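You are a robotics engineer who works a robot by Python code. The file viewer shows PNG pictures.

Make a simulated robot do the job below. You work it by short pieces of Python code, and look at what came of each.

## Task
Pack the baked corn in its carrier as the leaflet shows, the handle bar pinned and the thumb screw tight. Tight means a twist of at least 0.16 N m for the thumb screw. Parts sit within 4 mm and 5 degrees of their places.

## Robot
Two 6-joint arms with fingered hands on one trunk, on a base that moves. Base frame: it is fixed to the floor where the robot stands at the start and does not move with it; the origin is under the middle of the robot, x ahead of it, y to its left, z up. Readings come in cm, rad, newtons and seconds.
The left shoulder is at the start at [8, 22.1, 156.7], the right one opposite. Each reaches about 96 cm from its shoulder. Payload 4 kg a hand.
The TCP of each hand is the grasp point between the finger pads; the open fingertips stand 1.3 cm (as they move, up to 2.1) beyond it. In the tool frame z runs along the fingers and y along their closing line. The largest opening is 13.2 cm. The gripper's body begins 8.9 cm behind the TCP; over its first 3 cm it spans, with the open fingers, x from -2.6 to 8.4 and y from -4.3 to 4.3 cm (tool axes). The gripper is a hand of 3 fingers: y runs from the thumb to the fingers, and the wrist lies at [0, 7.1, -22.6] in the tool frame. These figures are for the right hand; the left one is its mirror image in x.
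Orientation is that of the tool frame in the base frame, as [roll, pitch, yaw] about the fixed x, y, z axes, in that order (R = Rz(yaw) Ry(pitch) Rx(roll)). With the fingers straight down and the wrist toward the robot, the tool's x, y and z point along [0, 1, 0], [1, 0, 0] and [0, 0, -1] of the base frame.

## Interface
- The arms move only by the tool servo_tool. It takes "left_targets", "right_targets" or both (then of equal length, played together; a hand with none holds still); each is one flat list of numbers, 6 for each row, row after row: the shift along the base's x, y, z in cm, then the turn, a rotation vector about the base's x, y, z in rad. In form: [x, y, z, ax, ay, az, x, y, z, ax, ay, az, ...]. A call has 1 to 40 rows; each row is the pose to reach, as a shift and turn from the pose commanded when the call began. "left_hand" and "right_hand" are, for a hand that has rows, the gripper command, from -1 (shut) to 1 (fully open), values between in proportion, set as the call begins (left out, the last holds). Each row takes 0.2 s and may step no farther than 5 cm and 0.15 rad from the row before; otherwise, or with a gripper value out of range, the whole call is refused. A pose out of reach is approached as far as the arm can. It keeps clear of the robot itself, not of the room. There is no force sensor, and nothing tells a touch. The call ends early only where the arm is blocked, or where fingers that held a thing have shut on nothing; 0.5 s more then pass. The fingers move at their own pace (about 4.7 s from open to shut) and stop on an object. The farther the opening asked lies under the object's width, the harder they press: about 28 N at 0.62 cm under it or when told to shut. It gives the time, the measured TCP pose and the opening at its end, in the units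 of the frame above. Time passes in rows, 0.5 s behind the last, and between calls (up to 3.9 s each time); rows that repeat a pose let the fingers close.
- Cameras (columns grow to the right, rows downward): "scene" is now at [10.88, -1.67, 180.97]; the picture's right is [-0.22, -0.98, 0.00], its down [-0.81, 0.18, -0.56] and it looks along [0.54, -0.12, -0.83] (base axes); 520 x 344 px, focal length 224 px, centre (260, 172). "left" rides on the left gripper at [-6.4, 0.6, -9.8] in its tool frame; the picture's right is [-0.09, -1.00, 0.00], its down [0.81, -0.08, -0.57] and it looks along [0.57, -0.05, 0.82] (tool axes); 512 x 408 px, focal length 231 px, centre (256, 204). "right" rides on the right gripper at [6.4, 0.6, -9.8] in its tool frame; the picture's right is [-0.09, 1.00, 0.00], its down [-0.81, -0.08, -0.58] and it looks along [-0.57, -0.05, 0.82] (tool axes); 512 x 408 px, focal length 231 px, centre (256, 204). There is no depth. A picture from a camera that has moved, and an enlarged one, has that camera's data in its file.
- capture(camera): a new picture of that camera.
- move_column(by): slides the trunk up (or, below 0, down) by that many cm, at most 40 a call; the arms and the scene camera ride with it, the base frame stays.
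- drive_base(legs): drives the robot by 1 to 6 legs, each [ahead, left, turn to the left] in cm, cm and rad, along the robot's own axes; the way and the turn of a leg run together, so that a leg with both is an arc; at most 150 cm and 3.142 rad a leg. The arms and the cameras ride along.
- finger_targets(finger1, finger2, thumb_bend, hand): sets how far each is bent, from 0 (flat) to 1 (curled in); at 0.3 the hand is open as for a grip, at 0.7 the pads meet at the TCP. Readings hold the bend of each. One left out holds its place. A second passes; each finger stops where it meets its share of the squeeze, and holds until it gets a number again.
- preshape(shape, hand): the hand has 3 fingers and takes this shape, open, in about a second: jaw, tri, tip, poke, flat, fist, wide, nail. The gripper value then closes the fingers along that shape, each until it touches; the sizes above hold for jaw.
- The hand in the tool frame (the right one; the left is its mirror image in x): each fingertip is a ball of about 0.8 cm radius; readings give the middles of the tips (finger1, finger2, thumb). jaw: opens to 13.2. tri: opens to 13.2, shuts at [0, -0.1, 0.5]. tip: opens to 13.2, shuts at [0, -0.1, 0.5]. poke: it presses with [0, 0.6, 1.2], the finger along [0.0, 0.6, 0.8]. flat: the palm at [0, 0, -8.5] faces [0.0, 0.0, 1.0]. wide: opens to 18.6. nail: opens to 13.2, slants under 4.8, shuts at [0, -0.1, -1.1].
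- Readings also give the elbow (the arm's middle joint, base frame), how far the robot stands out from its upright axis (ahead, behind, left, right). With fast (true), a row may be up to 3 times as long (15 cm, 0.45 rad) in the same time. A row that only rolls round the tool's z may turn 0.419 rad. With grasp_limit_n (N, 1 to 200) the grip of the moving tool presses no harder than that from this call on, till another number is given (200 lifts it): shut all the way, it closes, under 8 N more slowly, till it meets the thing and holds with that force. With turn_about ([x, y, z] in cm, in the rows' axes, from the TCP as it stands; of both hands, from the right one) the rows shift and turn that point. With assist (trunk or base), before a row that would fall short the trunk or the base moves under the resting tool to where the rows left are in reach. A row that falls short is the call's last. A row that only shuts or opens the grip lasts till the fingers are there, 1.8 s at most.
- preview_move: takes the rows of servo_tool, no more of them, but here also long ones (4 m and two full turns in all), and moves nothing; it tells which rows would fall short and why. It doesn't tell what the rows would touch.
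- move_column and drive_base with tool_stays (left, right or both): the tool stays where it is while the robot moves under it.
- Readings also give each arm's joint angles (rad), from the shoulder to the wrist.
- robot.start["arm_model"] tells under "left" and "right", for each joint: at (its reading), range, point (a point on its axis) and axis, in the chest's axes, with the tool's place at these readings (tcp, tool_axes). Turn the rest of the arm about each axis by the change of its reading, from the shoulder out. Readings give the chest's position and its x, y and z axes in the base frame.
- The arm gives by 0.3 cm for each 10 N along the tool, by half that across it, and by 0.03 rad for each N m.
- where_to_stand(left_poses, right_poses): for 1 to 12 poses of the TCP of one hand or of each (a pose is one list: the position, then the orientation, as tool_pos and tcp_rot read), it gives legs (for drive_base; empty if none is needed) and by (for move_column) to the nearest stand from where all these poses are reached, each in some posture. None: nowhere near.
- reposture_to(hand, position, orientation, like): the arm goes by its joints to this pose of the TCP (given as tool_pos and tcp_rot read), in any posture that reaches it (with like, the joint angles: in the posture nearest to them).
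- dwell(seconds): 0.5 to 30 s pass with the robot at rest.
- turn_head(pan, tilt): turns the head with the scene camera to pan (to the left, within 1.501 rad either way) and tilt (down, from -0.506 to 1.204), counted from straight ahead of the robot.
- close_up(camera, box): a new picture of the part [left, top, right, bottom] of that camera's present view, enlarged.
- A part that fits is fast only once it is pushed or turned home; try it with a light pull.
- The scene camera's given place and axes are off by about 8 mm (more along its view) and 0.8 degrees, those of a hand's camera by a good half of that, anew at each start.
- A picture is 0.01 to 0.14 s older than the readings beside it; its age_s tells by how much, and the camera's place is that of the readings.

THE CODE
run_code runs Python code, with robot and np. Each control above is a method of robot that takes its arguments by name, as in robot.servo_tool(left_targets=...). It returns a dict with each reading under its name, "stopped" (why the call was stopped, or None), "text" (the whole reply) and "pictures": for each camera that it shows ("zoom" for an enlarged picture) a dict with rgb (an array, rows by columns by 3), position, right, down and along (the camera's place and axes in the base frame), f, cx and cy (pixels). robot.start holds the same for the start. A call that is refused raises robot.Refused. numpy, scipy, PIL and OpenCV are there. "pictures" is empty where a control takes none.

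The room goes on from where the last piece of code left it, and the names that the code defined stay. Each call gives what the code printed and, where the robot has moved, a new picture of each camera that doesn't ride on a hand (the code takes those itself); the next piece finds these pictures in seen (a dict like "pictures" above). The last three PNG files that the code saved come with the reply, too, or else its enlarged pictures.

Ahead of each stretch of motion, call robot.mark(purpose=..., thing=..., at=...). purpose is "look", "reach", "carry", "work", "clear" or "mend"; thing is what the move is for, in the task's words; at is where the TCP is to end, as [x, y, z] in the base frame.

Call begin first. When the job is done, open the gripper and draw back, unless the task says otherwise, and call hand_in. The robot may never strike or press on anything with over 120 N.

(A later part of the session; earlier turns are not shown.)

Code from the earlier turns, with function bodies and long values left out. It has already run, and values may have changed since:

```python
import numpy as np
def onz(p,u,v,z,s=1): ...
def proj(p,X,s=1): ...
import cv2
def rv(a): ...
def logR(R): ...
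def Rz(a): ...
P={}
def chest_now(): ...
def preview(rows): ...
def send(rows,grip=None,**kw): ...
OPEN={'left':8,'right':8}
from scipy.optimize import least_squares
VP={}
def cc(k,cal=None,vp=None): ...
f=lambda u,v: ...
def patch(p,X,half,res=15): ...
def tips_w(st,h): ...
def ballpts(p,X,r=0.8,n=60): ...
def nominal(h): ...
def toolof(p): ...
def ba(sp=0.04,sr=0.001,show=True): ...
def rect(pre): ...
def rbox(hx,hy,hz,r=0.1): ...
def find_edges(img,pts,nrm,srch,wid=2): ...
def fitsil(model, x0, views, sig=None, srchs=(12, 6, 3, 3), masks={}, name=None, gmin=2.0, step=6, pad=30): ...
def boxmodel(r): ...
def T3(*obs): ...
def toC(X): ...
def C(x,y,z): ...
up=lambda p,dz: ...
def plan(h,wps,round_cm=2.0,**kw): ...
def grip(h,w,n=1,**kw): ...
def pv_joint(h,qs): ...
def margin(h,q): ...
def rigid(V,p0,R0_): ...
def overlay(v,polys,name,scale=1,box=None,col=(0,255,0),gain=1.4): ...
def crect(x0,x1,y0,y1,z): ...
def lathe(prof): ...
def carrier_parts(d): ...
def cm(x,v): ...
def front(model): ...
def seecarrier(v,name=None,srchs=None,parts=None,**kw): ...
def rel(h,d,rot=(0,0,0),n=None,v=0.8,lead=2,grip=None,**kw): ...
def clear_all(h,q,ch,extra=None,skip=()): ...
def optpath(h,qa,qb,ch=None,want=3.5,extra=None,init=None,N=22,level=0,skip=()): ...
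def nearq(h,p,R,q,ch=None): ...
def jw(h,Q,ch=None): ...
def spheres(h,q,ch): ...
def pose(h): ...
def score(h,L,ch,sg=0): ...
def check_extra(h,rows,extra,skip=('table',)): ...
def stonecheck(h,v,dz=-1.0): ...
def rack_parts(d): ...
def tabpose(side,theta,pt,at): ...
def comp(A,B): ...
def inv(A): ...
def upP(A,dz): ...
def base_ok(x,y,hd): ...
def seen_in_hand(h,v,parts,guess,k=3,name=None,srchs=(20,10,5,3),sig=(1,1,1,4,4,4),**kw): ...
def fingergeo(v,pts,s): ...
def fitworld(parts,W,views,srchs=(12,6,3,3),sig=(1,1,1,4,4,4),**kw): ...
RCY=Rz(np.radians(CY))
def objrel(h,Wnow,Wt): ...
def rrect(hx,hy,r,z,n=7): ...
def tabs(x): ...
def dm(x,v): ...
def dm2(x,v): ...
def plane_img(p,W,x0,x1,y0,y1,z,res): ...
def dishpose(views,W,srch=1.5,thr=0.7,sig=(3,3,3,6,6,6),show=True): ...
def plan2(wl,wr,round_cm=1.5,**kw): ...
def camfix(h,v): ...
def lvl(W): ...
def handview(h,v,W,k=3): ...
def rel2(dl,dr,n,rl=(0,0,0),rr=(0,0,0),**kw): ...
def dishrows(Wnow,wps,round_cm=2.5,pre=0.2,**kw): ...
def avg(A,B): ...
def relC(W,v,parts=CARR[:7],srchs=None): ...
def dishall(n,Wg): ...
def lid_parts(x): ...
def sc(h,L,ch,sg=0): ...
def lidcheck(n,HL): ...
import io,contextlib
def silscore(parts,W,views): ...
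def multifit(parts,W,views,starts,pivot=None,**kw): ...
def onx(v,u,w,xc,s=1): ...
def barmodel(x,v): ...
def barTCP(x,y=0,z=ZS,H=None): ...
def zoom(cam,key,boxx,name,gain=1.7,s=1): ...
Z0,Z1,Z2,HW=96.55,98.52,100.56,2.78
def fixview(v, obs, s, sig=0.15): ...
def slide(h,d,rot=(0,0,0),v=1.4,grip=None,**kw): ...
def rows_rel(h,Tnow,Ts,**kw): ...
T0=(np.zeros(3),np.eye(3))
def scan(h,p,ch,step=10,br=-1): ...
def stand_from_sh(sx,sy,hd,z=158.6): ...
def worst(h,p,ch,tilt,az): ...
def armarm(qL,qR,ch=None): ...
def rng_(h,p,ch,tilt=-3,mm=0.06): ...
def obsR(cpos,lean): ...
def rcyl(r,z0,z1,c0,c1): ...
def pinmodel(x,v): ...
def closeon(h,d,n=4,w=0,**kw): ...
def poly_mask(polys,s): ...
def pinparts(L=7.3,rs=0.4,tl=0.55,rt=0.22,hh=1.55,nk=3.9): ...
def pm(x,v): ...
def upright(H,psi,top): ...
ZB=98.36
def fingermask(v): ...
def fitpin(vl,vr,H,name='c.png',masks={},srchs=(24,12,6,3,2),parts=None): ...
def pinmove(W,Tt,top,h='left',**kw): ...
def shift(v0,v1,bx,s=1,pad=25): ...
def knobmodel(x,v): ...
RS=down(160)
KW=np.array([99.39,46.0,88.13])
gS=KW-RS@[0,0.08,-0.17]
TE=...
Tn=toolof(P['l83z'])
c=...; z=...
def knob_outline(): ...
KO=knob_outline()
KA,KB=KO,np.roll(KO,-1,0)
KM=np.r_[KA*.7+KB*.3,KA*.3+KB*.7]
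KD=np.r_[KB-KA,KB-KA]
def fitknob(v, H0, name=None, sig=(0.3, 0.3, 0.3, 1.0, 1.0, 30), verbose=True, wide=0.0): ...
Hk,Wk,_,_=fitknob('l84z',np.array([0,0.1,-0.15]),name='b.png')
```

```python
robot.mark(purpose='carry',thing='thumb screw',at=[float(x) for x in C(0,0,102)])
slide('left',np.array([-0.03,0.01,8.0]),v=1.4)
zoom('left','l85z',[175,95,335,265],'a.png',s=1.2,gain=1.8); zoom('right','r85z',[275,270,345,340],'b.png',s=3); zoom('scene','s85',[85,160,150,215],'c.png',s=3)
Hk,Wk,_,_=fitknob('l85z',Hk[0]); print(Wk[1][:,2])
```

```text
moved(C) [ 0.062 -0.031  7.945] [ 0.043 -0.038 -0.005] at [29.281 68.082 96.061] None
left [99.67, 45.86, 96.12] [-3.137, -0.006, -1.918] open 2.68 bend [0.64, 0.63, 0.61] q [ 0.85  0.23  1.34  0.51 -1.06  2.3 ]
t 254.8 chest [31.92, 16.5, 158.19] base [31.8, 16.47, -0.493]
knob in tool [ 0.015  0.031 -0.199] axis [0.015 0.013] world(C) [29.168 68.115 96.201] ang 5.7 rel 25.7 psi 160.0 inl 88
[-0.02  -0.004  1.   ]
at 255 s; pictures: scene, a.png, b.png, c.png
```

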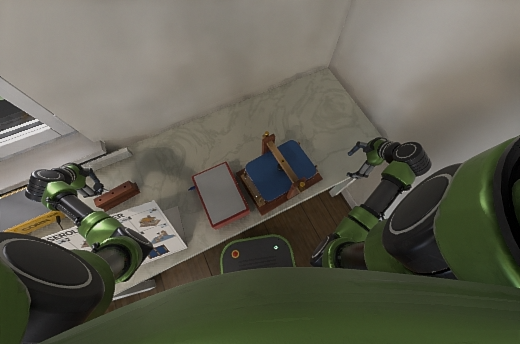

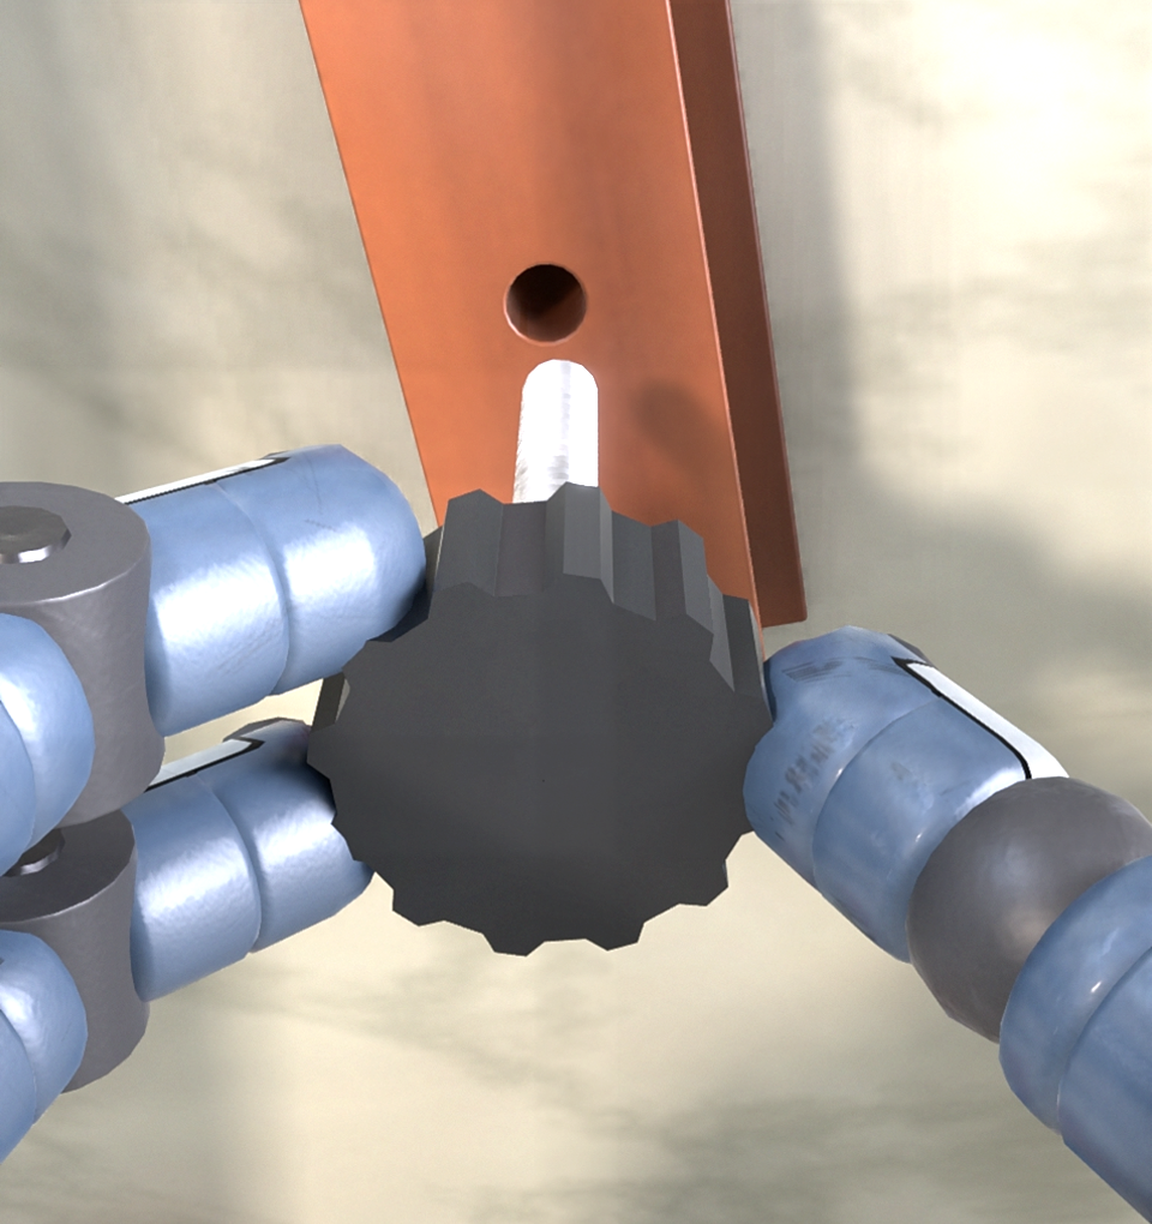

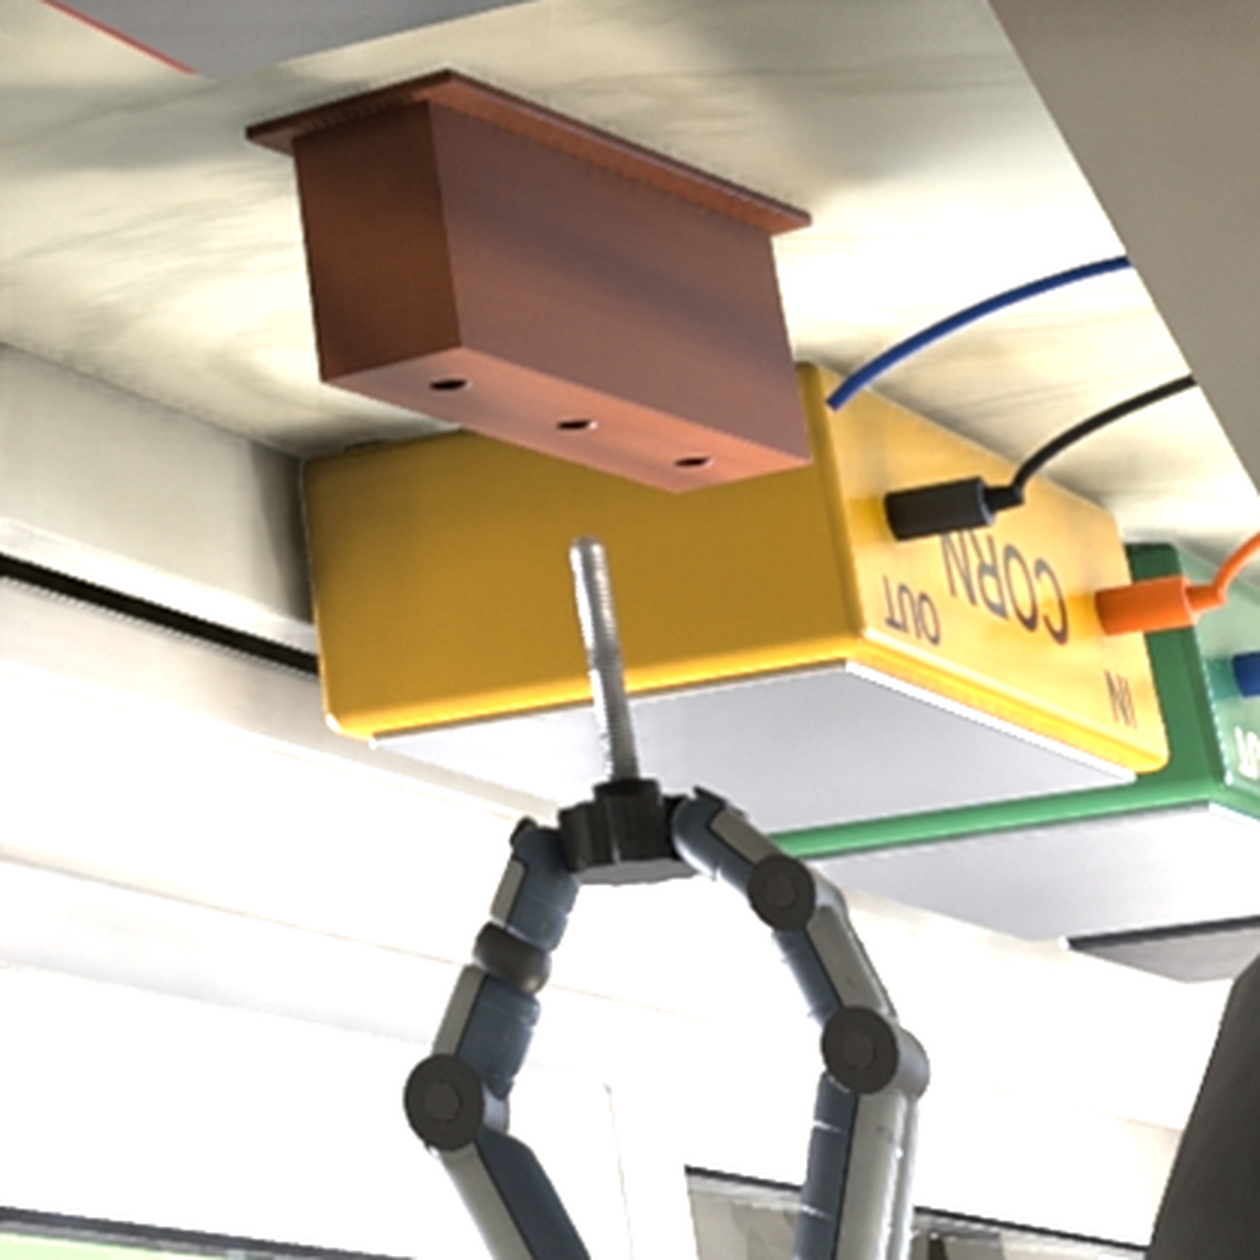

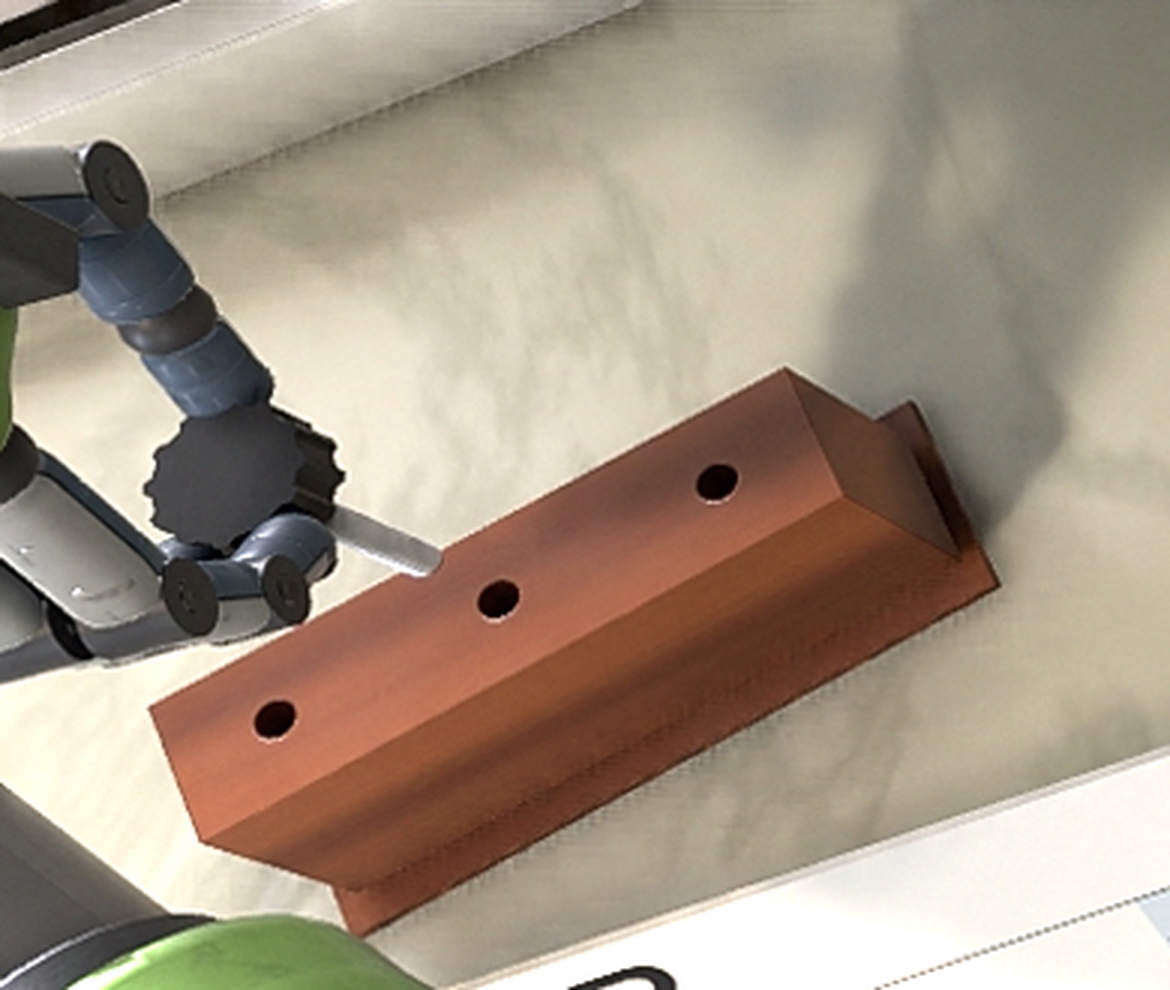

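```python
def screwparts(L=7.3,rs=0.4,ch=0.12): return [rcyl(0.7,-1.85,-1.2,0.02,0.02),lathe([(rs,-1.8),(rs,-L+ch),(rs-ch,-L)])]
def sm(x,v):
    o=Wk[0]+x[:3]; R=rv(np.radians([x[3],x[4],0]))@Wk[1]
    if v=='r85z': o=o+[x[7],0,x[8]]
    if v=='s85': o=o+[x[9],x[10],0]
    pp=screwparts(x[5],x[6]); 
    if v!='r85z': pp=pp[1:]
    if v!='l85z': pp=pp+[np.r_[KO,KO-[0,0,1.3]]]
    return [a@R.T+o for a in pp]
x=fitsil(sm,[0,0,0,0,0,7.3,0.4,0,-0.1,0,-0.1],['l85z','r85z','s85'],sig=[.01,.01,.01,1,1,.2,.03,.3,.3,.2,.2],srchs=(8,4,3,2),name='a.png',step=3,masks={'l85z':lambda pt:pt[:,1]<478/1.2},gmin=1.0)
SL_=x[5]; SCREW=screwparts(x[5],x[6]); Wk=(Wk[0]+x[:3],rv(np.radians([x[3],x[4],0]))@Wk[1]); Hk=comp(inv(toolof(P['l85z'])),Wk); print(Hk[0],Hk[1][:,2])
for z in(100.3,102,105.8): print(z,rng_('left',C(0,0,z),chest_now(),tilt=0,mm=0.04))
p0,R0=pose('left'); OPEN['left']=2.7
exS=np.array([np.r_[Hk[0]+Hk[1]@[0,0,-z],0.45] for z in(3,5,6.9)])
wps=[(up(p0,2),R0),upright(Hk,120,np.array([82,13,105.5])),upright(Hk,90,C(0.4,1.0,ZB+SL_+3.8)),upright(Hk,90,C(0.02,0.03,ZB+SL_+0.6))]
rows=plan('left',wps,round_cm=1.5,slow_end=0.8,vs=0.9); check_extra('left',rows['left'][:-4],exS,skip=('table','pins')); preview(rows)
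```

```text
fit [-0.002  0.001 -0.001  0.193 -0.075  7.143  0.399 -0.052 -0.109 -0.112 -0.143] n 307 inl 0.93
[ 0.015  0.033 -0.199] [ 0.019  0.013 -1.   ]
100.3 (-21, 96)
102 (-12, 96)
105.8 (-3, 96)
left 22 rows; margin(j,row) (0.18, 5, 17) clear (6.3, 'tip-bar', 21) maxstep 0.12 sing 1.09 q_end [-0.76  0.25  1.6   0.23 -1.2   2.81]
load (4.3, 'holder', 0)
every row is in reach
left fingertips at the last pose, as now bent (base frame): [[64.7, -16.9, 105.4], [62.3, -16.7, 105.4], [63.5, -20.9, 105.6]]
at 255 s; pictures: scene, a.png
```

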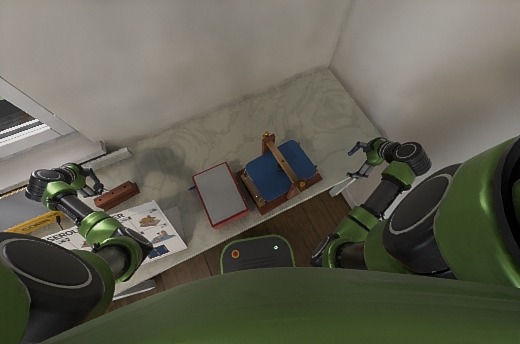

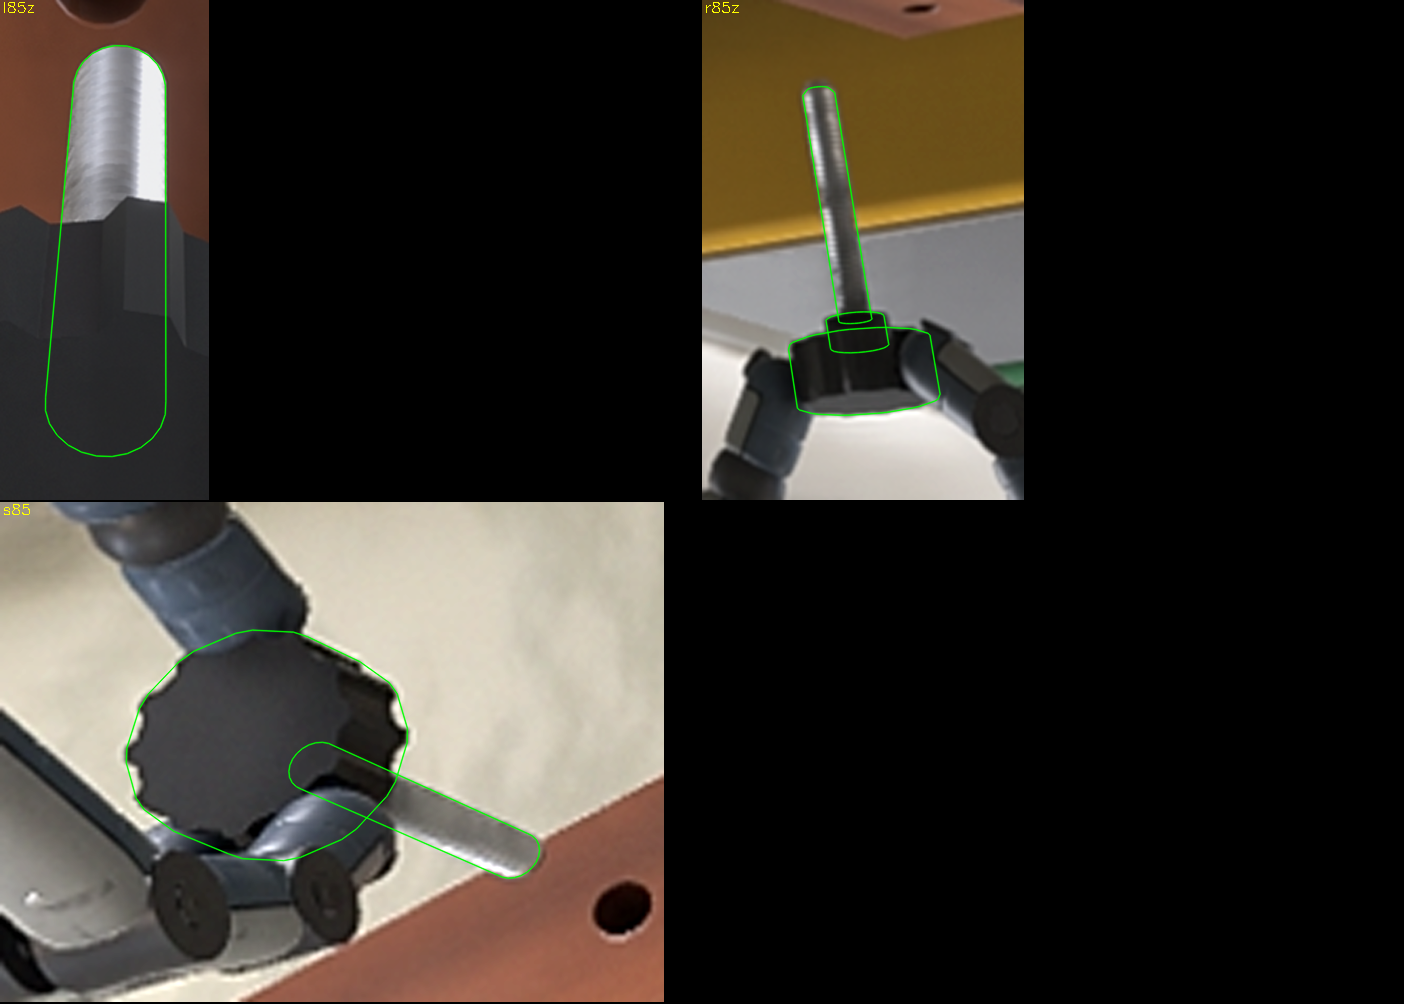

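```python
SL_=7.28; SCREW=screwparts(SL_,0.4,0.2)
wps=[(up(p0,2),R0),upright(Hk,120,np.array([82,13,105.5])),upright(Hk,92,C(0.4,1.0,ZB+SL_+3.6)),upright(Hk,92,C(0.02,0.03,ZB+SL_+0.5))]
rows=plan('left',wps,round_cm=1.5,slow_end=0.8,vs=0.9)
send(rows)
zoom('left','l86z',[175,95,335,265],'a.png',s=1.2,gain=1.3); zoom('right','r86z',[185,205,380,335],'b.png',s=1.3,gain=1.4)
Hk2,Wk2,_,_=fitknob('l86z',Hk[0]); print(Wk2[1][:,2])
```

```text
left 22 rows; margin(j,row) (0.15, 5, 17) clear (6.3, 'tip-bar', 21) maxstep 0.12 sing 1.09 q_end [-0.76  0.24  1.61  0.21 -1.19  2.85]
left err [ 0.08  -0.027 -0.029] [-0.091 -0.23   0.059]
left [63.56, -18.88, 105.98] [3.13, -0.015, -3.105] open 2.55 bend [0.65, 0.64, 0.61] q [-0.76  0.24  1.62  0.2  -1.2   2.86]
t 260.4 chest [31.76, 16.34, 158.07] base [31.8, 16.47, -0.493]
knob in tool [ 0.007 -0.097 -0.182] axis [ 0.012 -0.034] world(C) [  0.148  -0.068 106.023] ang 27.8 rel 25.8 psi 92.0 inl 84
[ 0.005 -0.045  0.999]
at 260 s; pictures: scene, a.png, b.png
```

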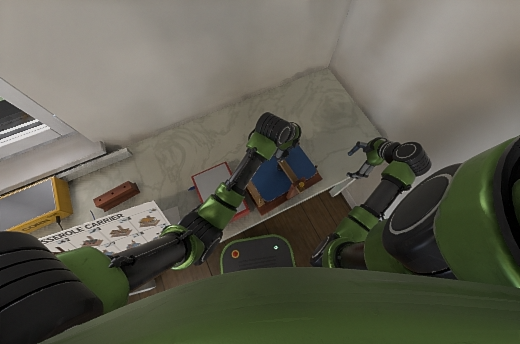

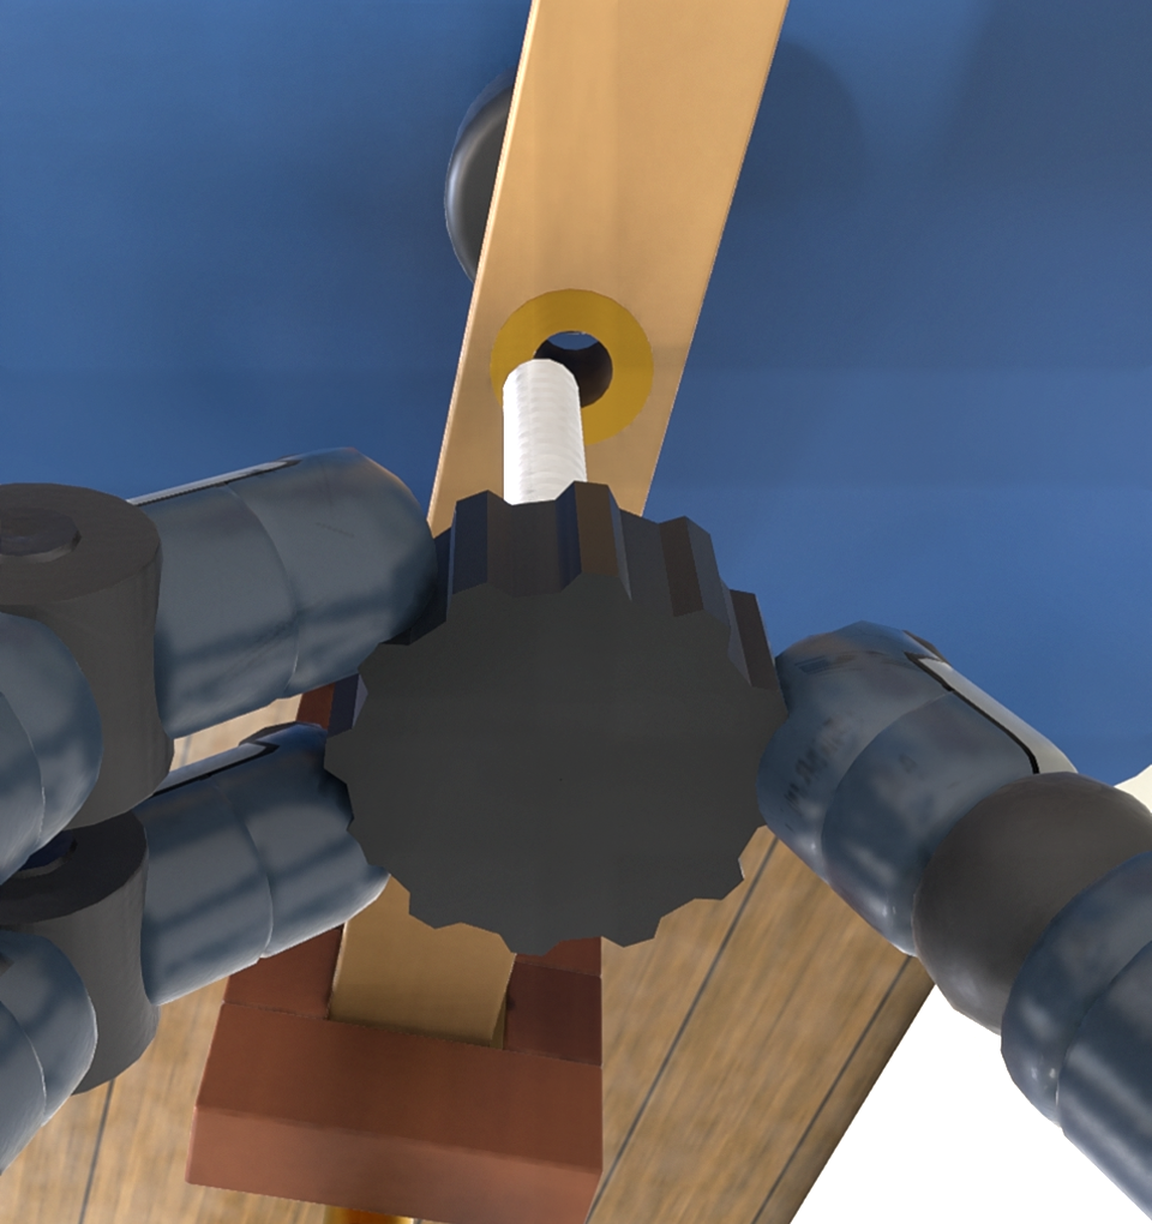

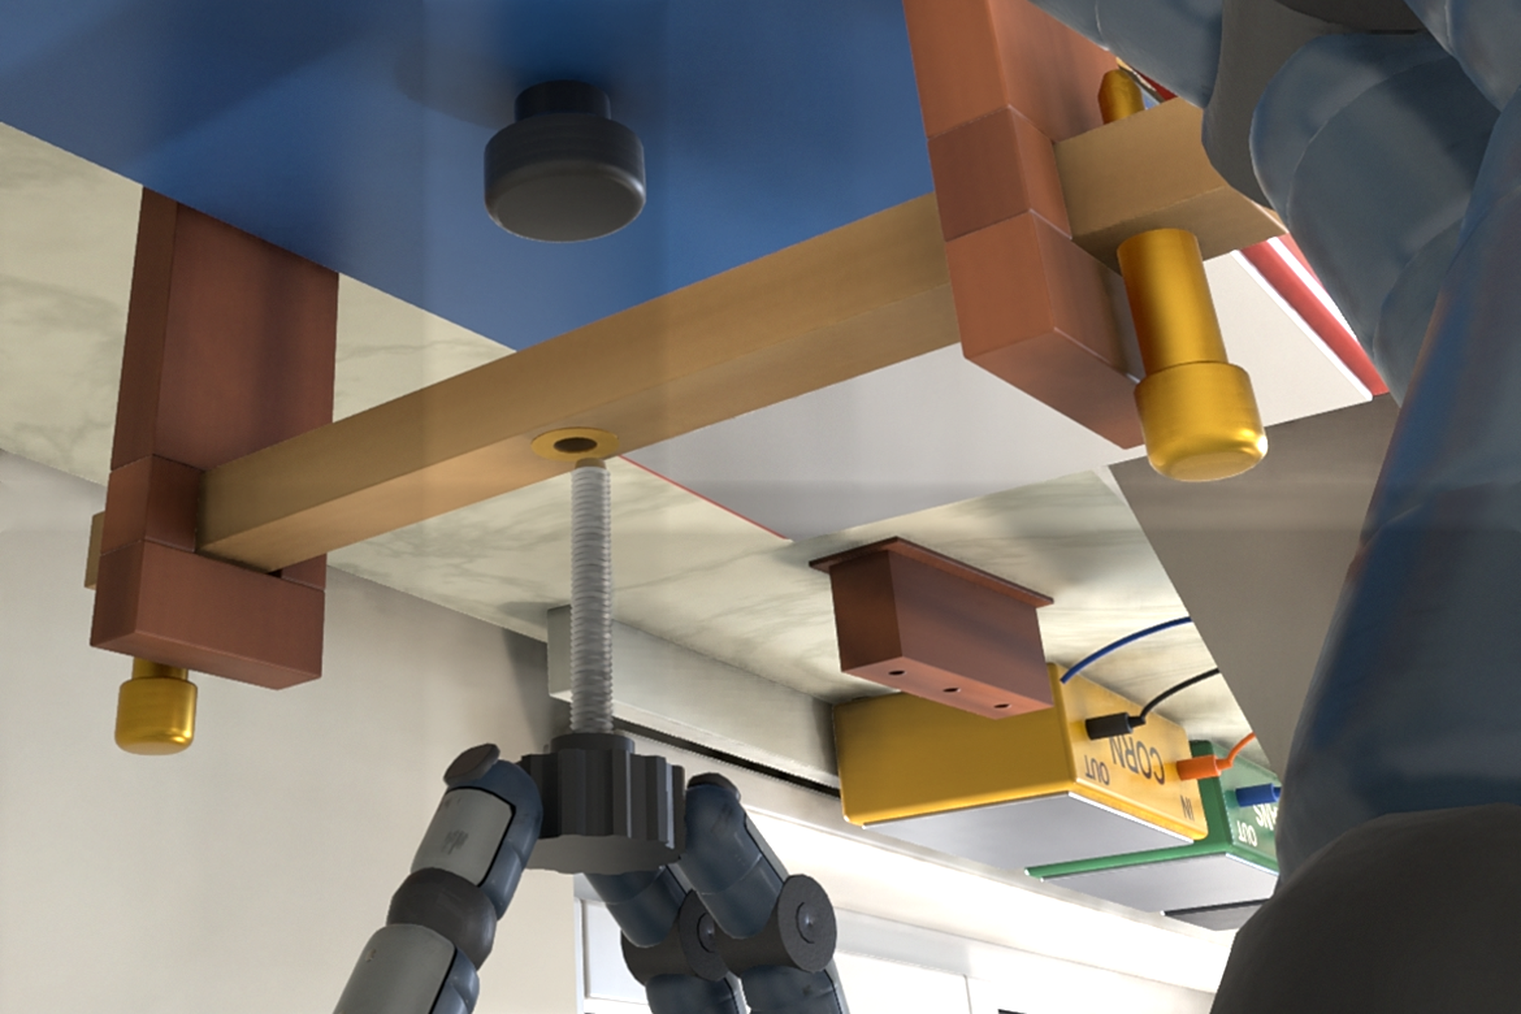

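```python
RMID=[((10.27,-HW,Z0),(154,453)),((10.27,-HW,Z1),(145,538)),((11.86,-HW,Z1),(101,554)),((10.27,HW,Z1),(326,590)),((10.27,-HW,Z2),(135,631)),((11.86,-HW,Z2),(90,645)),((10.27,HW,Z2),(322,677)),((11.86,HW,Z2),(278,690)),
 ((-11.86,-HW,Z0),(1011,105)),((-10.27,-HW,Z0),(927,139)),((-11.86,-HW,Z1),(1032,208)),((-10.27,-HW,Z1),(944,242)),((-11.86,-HW,Z2),(1056,328)),((-10.27,-HW,Z2),(963,357)),((-10.27,HW,Z2),(1126,450))]
fixview('r86z',RMID,1.3)
fixview('l86z',[((-10.27,HW,Z1),(222,1002)),((-10.27,-HW,Z1),(602,1066)),((-10.27,-HW,Z0),(602,978)),((-10.27,HW,Z2),(194,1106)),((-10.27,-HW,Z2),(604,1174)),((-11.86,HW,Z2),(185,1181))],1.2)
hl=T3(('l86z',572,370,1.2),('r86z',576,444.5,1.3)); print(toC(hl[0]),hl[1],toC(onz(cc('l86z'),572/1.2,370/1.2,98.39)),toC(onz(cc('r86z'),576/1.3,444.5/1.3,98.39)))
def fitscrew(vl,vr,H,name='c.png',rmask=None,lmask=lambda pt:pt[:,1]<478/1.2):
    Tt=toolof(P[vl]); Tt=(Tt[0]+VP.get(vl,np.zeros(6))[:3],Tt[1]); W=comp(Tt,H)
    def m(x,v):
        R=rv(np.radians([x[3],x[4],0]))@W[1]; return [a@R.T+W[0]+x[:3] for a in (SCREW if v==vr else SCREW[1:])]
    x=fitsil(m,np.zeros(5),[vl,vr],sig=[.03,.01,.05,1,1],srchs=(8,4,3,2),name=name,step=3,masks={vl:lmask,**({vr:rmask} if rmask else {})},gmin=1.0)
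    W=(W[0]+x[:3],rv(np.radians([x[3],x[4],0]))@W[1]); print('top',toC(W[0]),'tip',toC(W[0]-SL_*W[1][:,2]),'axis(C) deg',np.degrees(RCY.T@W[1][:,2])[:2]); return comp(inv(Tt),W),W,Tt
Hk,Wk,Tt=fitscrew('l86z','r86z',Hk2)
```

```text
r86z shift [ 0.012 -0.035  0.246] res [-0.4 -0.4 -0.1 -0.4 -0.6 -0.   0.6  0.1  0.2 -0.2 -0.3  0.6  0.8  0.1 -0.4  0.1 -0.7 -0.5  0.1 -0.7 -0.3  1.3  0.7 -0.2 -0.1 -0.1  1.4  0.6 -1.2 -0.1]
l86z shift [-0.184  0.082  0.069] res [ 0.8 -0.5 -0.2 -0.7 -0.7 -3.   1.2  1.3 -1.2 -1.2 -0.2  3.8]
[ 0.006  0.013 98.405] [0. 0.] [-0.     0.012 98.39 ] [ 0.032  0.043 98.39 ]
fit [ 0.024 -0.003 -0.096 -0.003  0.373] n 278 inl 0.98
top [ -0.012   0.014 105.996] tip [-0.131  0.329 98.724] axis(C) deg [ 0.934 -2.479]
at 260 s; pictures: c.png
```

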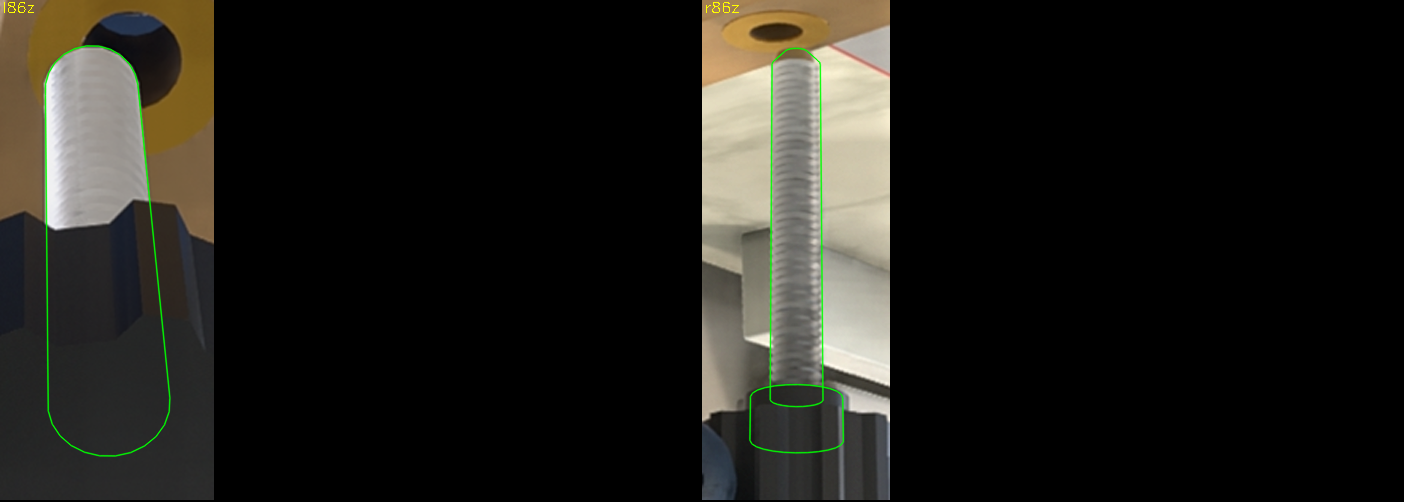

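```python
HOLE=np.array([0.005,0.013])
pinmove(Wk,Tt,C(*HOLE,98.4+SL_+0.08),n=2,lead=2)
def regR(v):
    a=shift('r86z',v,(80,440,330,700),1.3); b=shift('r86z',v,(920,90,1080,370),1.3)
    with contextlib.redirect_stdout(io.StringIO()): fixview(v,[(X,np.array(uv)+1.3*(a[:2] if X[0]>0 else b[:2])) for X,uv in RMID],1.3)
    return a,b
zoom('left','l87z',[175,95,335,265],'a.png',s=1.2,gain=1.3); zoom('right','r87z',[185,205,380,335],'b.png',s=1.3,gain=1.4); print(regR('r87z'))
Hk2,Wk2,_,_=fitknob('l87z',Hk[0]); print(Wk2[1][:,2])
```

```text
d(C) [ 0.018 -0.005 -0.241] [-2.563 -0.675  0.   ]
moved [-0.138  0.136 -0.252] [-2.444 -0.52   0.037]
left [63.43, -18.74, 105.6] [-3.109, -0.008, -3.105] open 2.55 bend [0.65, 0.64, 0.61] q [-0.76  0.21  1.65  0.21 -1.15  2.85]
t 261.1 chest [31.75, 16.38, 158.07] base [31.8, 16.47, -0.493]
(array([-0.788, -0.4  ,  0.998]), array([-1.051, -0.53 ,  0.997]))
knob in tool [ 0.012 -0.097 -0.175] axis [ 0.011 -0.035] world(C) [ -0.019   0.056 105.898] ang 27.8 rel 25.7 psi 92.1 inl 79
[-0.004 -0.004  1.   ]
at 261 s; pictures: scene, a.png, b.png
```

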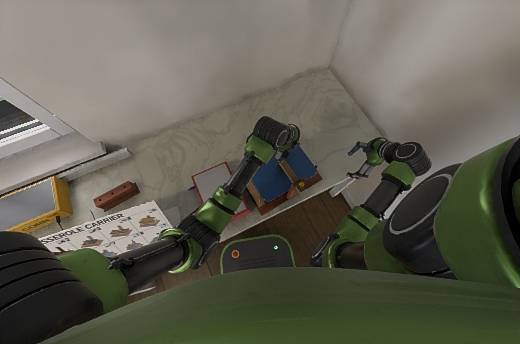

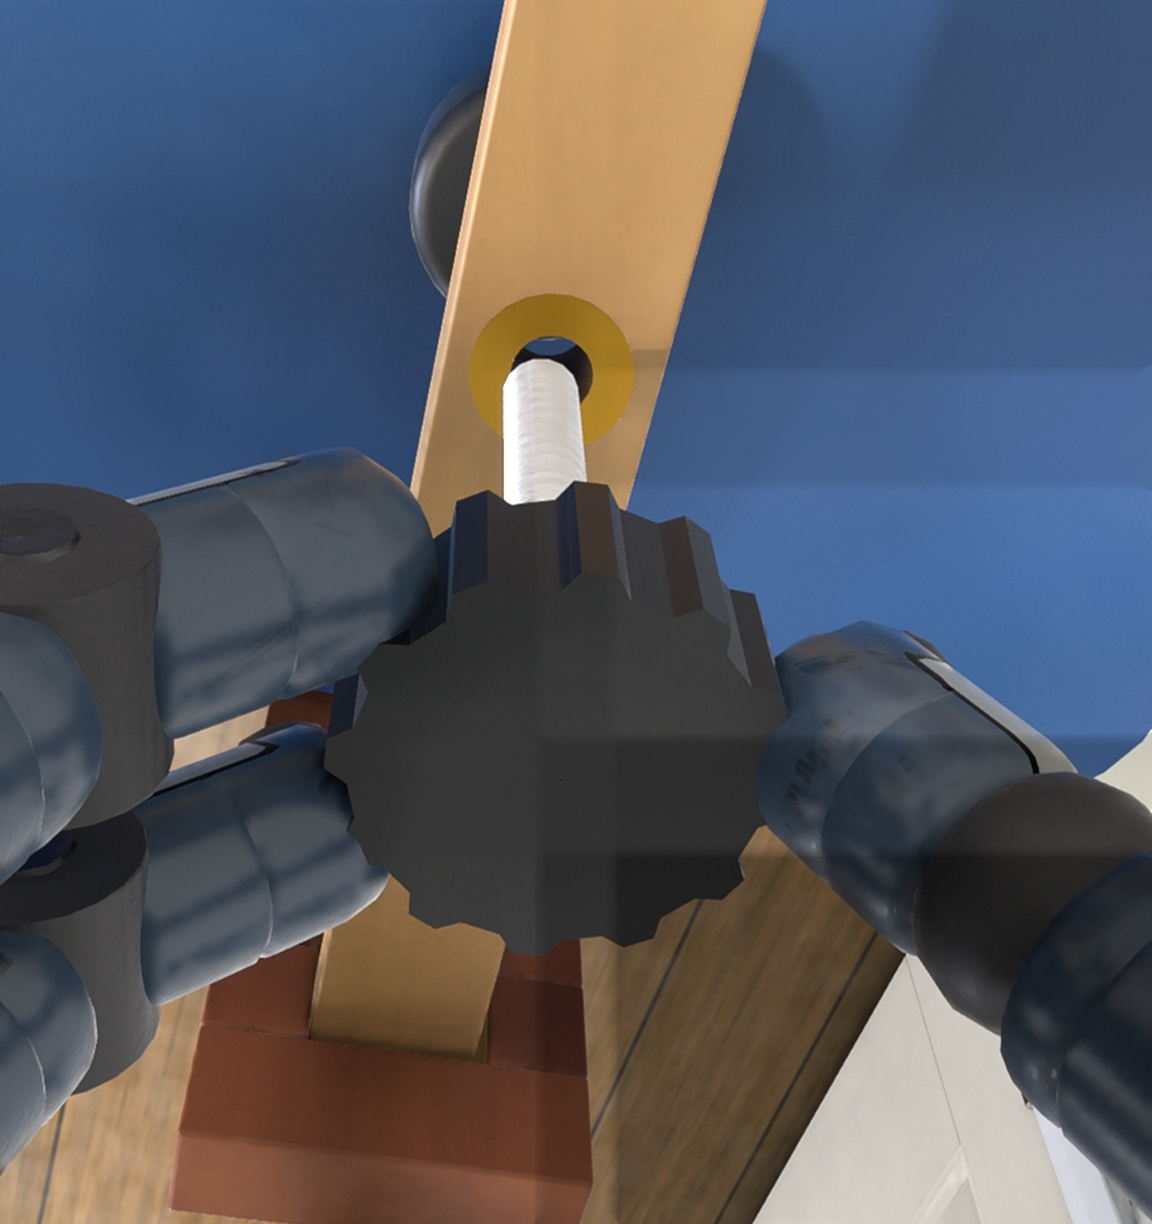

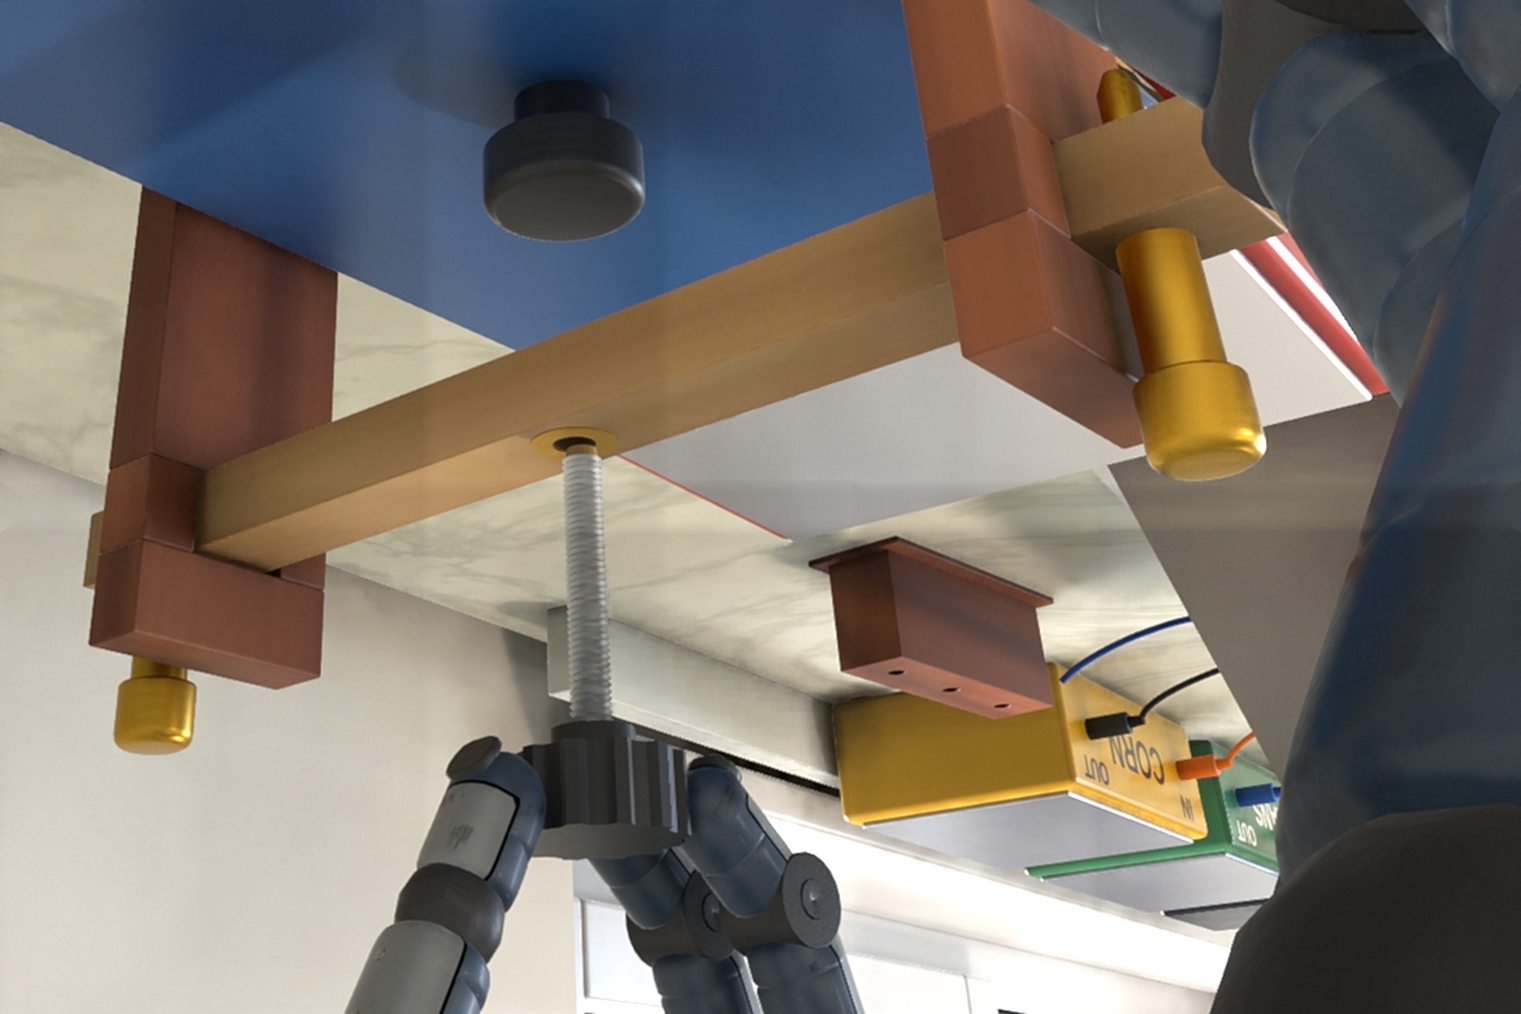

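```python
fixview('l87z',[((-10.27,HW,Z1),(200,1024)),((-10.27,-HW,Z1),(587,1079)),((-10.27,-HW,Z0),(583,988)),((-11.86,HW,Z2),(167,1210)),((0.005,0.013,98.40),(552,376)),((0.005,0.013,98.40),(552,376))],1.2)
Hk,Wk,Tt=fitscrew('l87z','r87z',Hk2)
tip=toC(Wk[0]-SL_*Wk[1][:,2]); e=HOLE-tip[:2]; print(e)
robot.mark(purpose='work',thing='thumb screw',at=[float(x) for x in C(0,0.1,100.6)])
rows_rel('left',T0,[(RCY@[e[0],e[1],z],np.eye(3)) for z in(-0.06,-0.35,-0.7)])
zoom('left','l88z',[175,95,335,265],'a.png',s=1.2,gain=1.3); zoom('right','r88z',[185,205,380,335],'b.png',s=1.3,gain=1.4); regR('r88z')
Hk2,Wk2,_,_=fitknob('l88z',Hk[0]); print(Wk2[1][:,2])
```

```text
l87z shift [-0.101  0.04  -0.054] res [ 1.   0.2 -0.1 -1.4 -1.  -2.1  0.3  2.7 -0.1  0.1 -0.1  0.1]
fit [ 0.036 -0.004 -0.051  0.001  0.282] n 278 inl 0.97
top [ -0.083   0.096 105.793] tip [-0.095  0.121 98.513] axis(C) deg [ 0.094 -0.198]
[ 0.1   -0.108]
moved(C) [ 0.319 -0.124 -0.662] [ 0.027 -0.055 -0.004] at [  0.284  -0.02  104.998] None
left [63.78, -18.88, 105.02] [-3.109, -0.008, -3.105] open 2.55 bend [0.64, 0.64, 0.61] q [-0.76  0.21  1.62  0.21 -1.13  2.84]
t 262.1 chest [31.76, 16.36, 158.07] base [31.8, 16.47, -0.493]
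knob in tool [ 0.006 -0.082 -0.177] axis [ 0.004 -0.032] world(C) [  0.261  -0.072 105.155] ang 27.8 rel 25.8 psi 92.1 inl 82
[ 0.001 -0.002  1.   ]
at 262 s; pictures: scene, c.png, a.png, b.png
```

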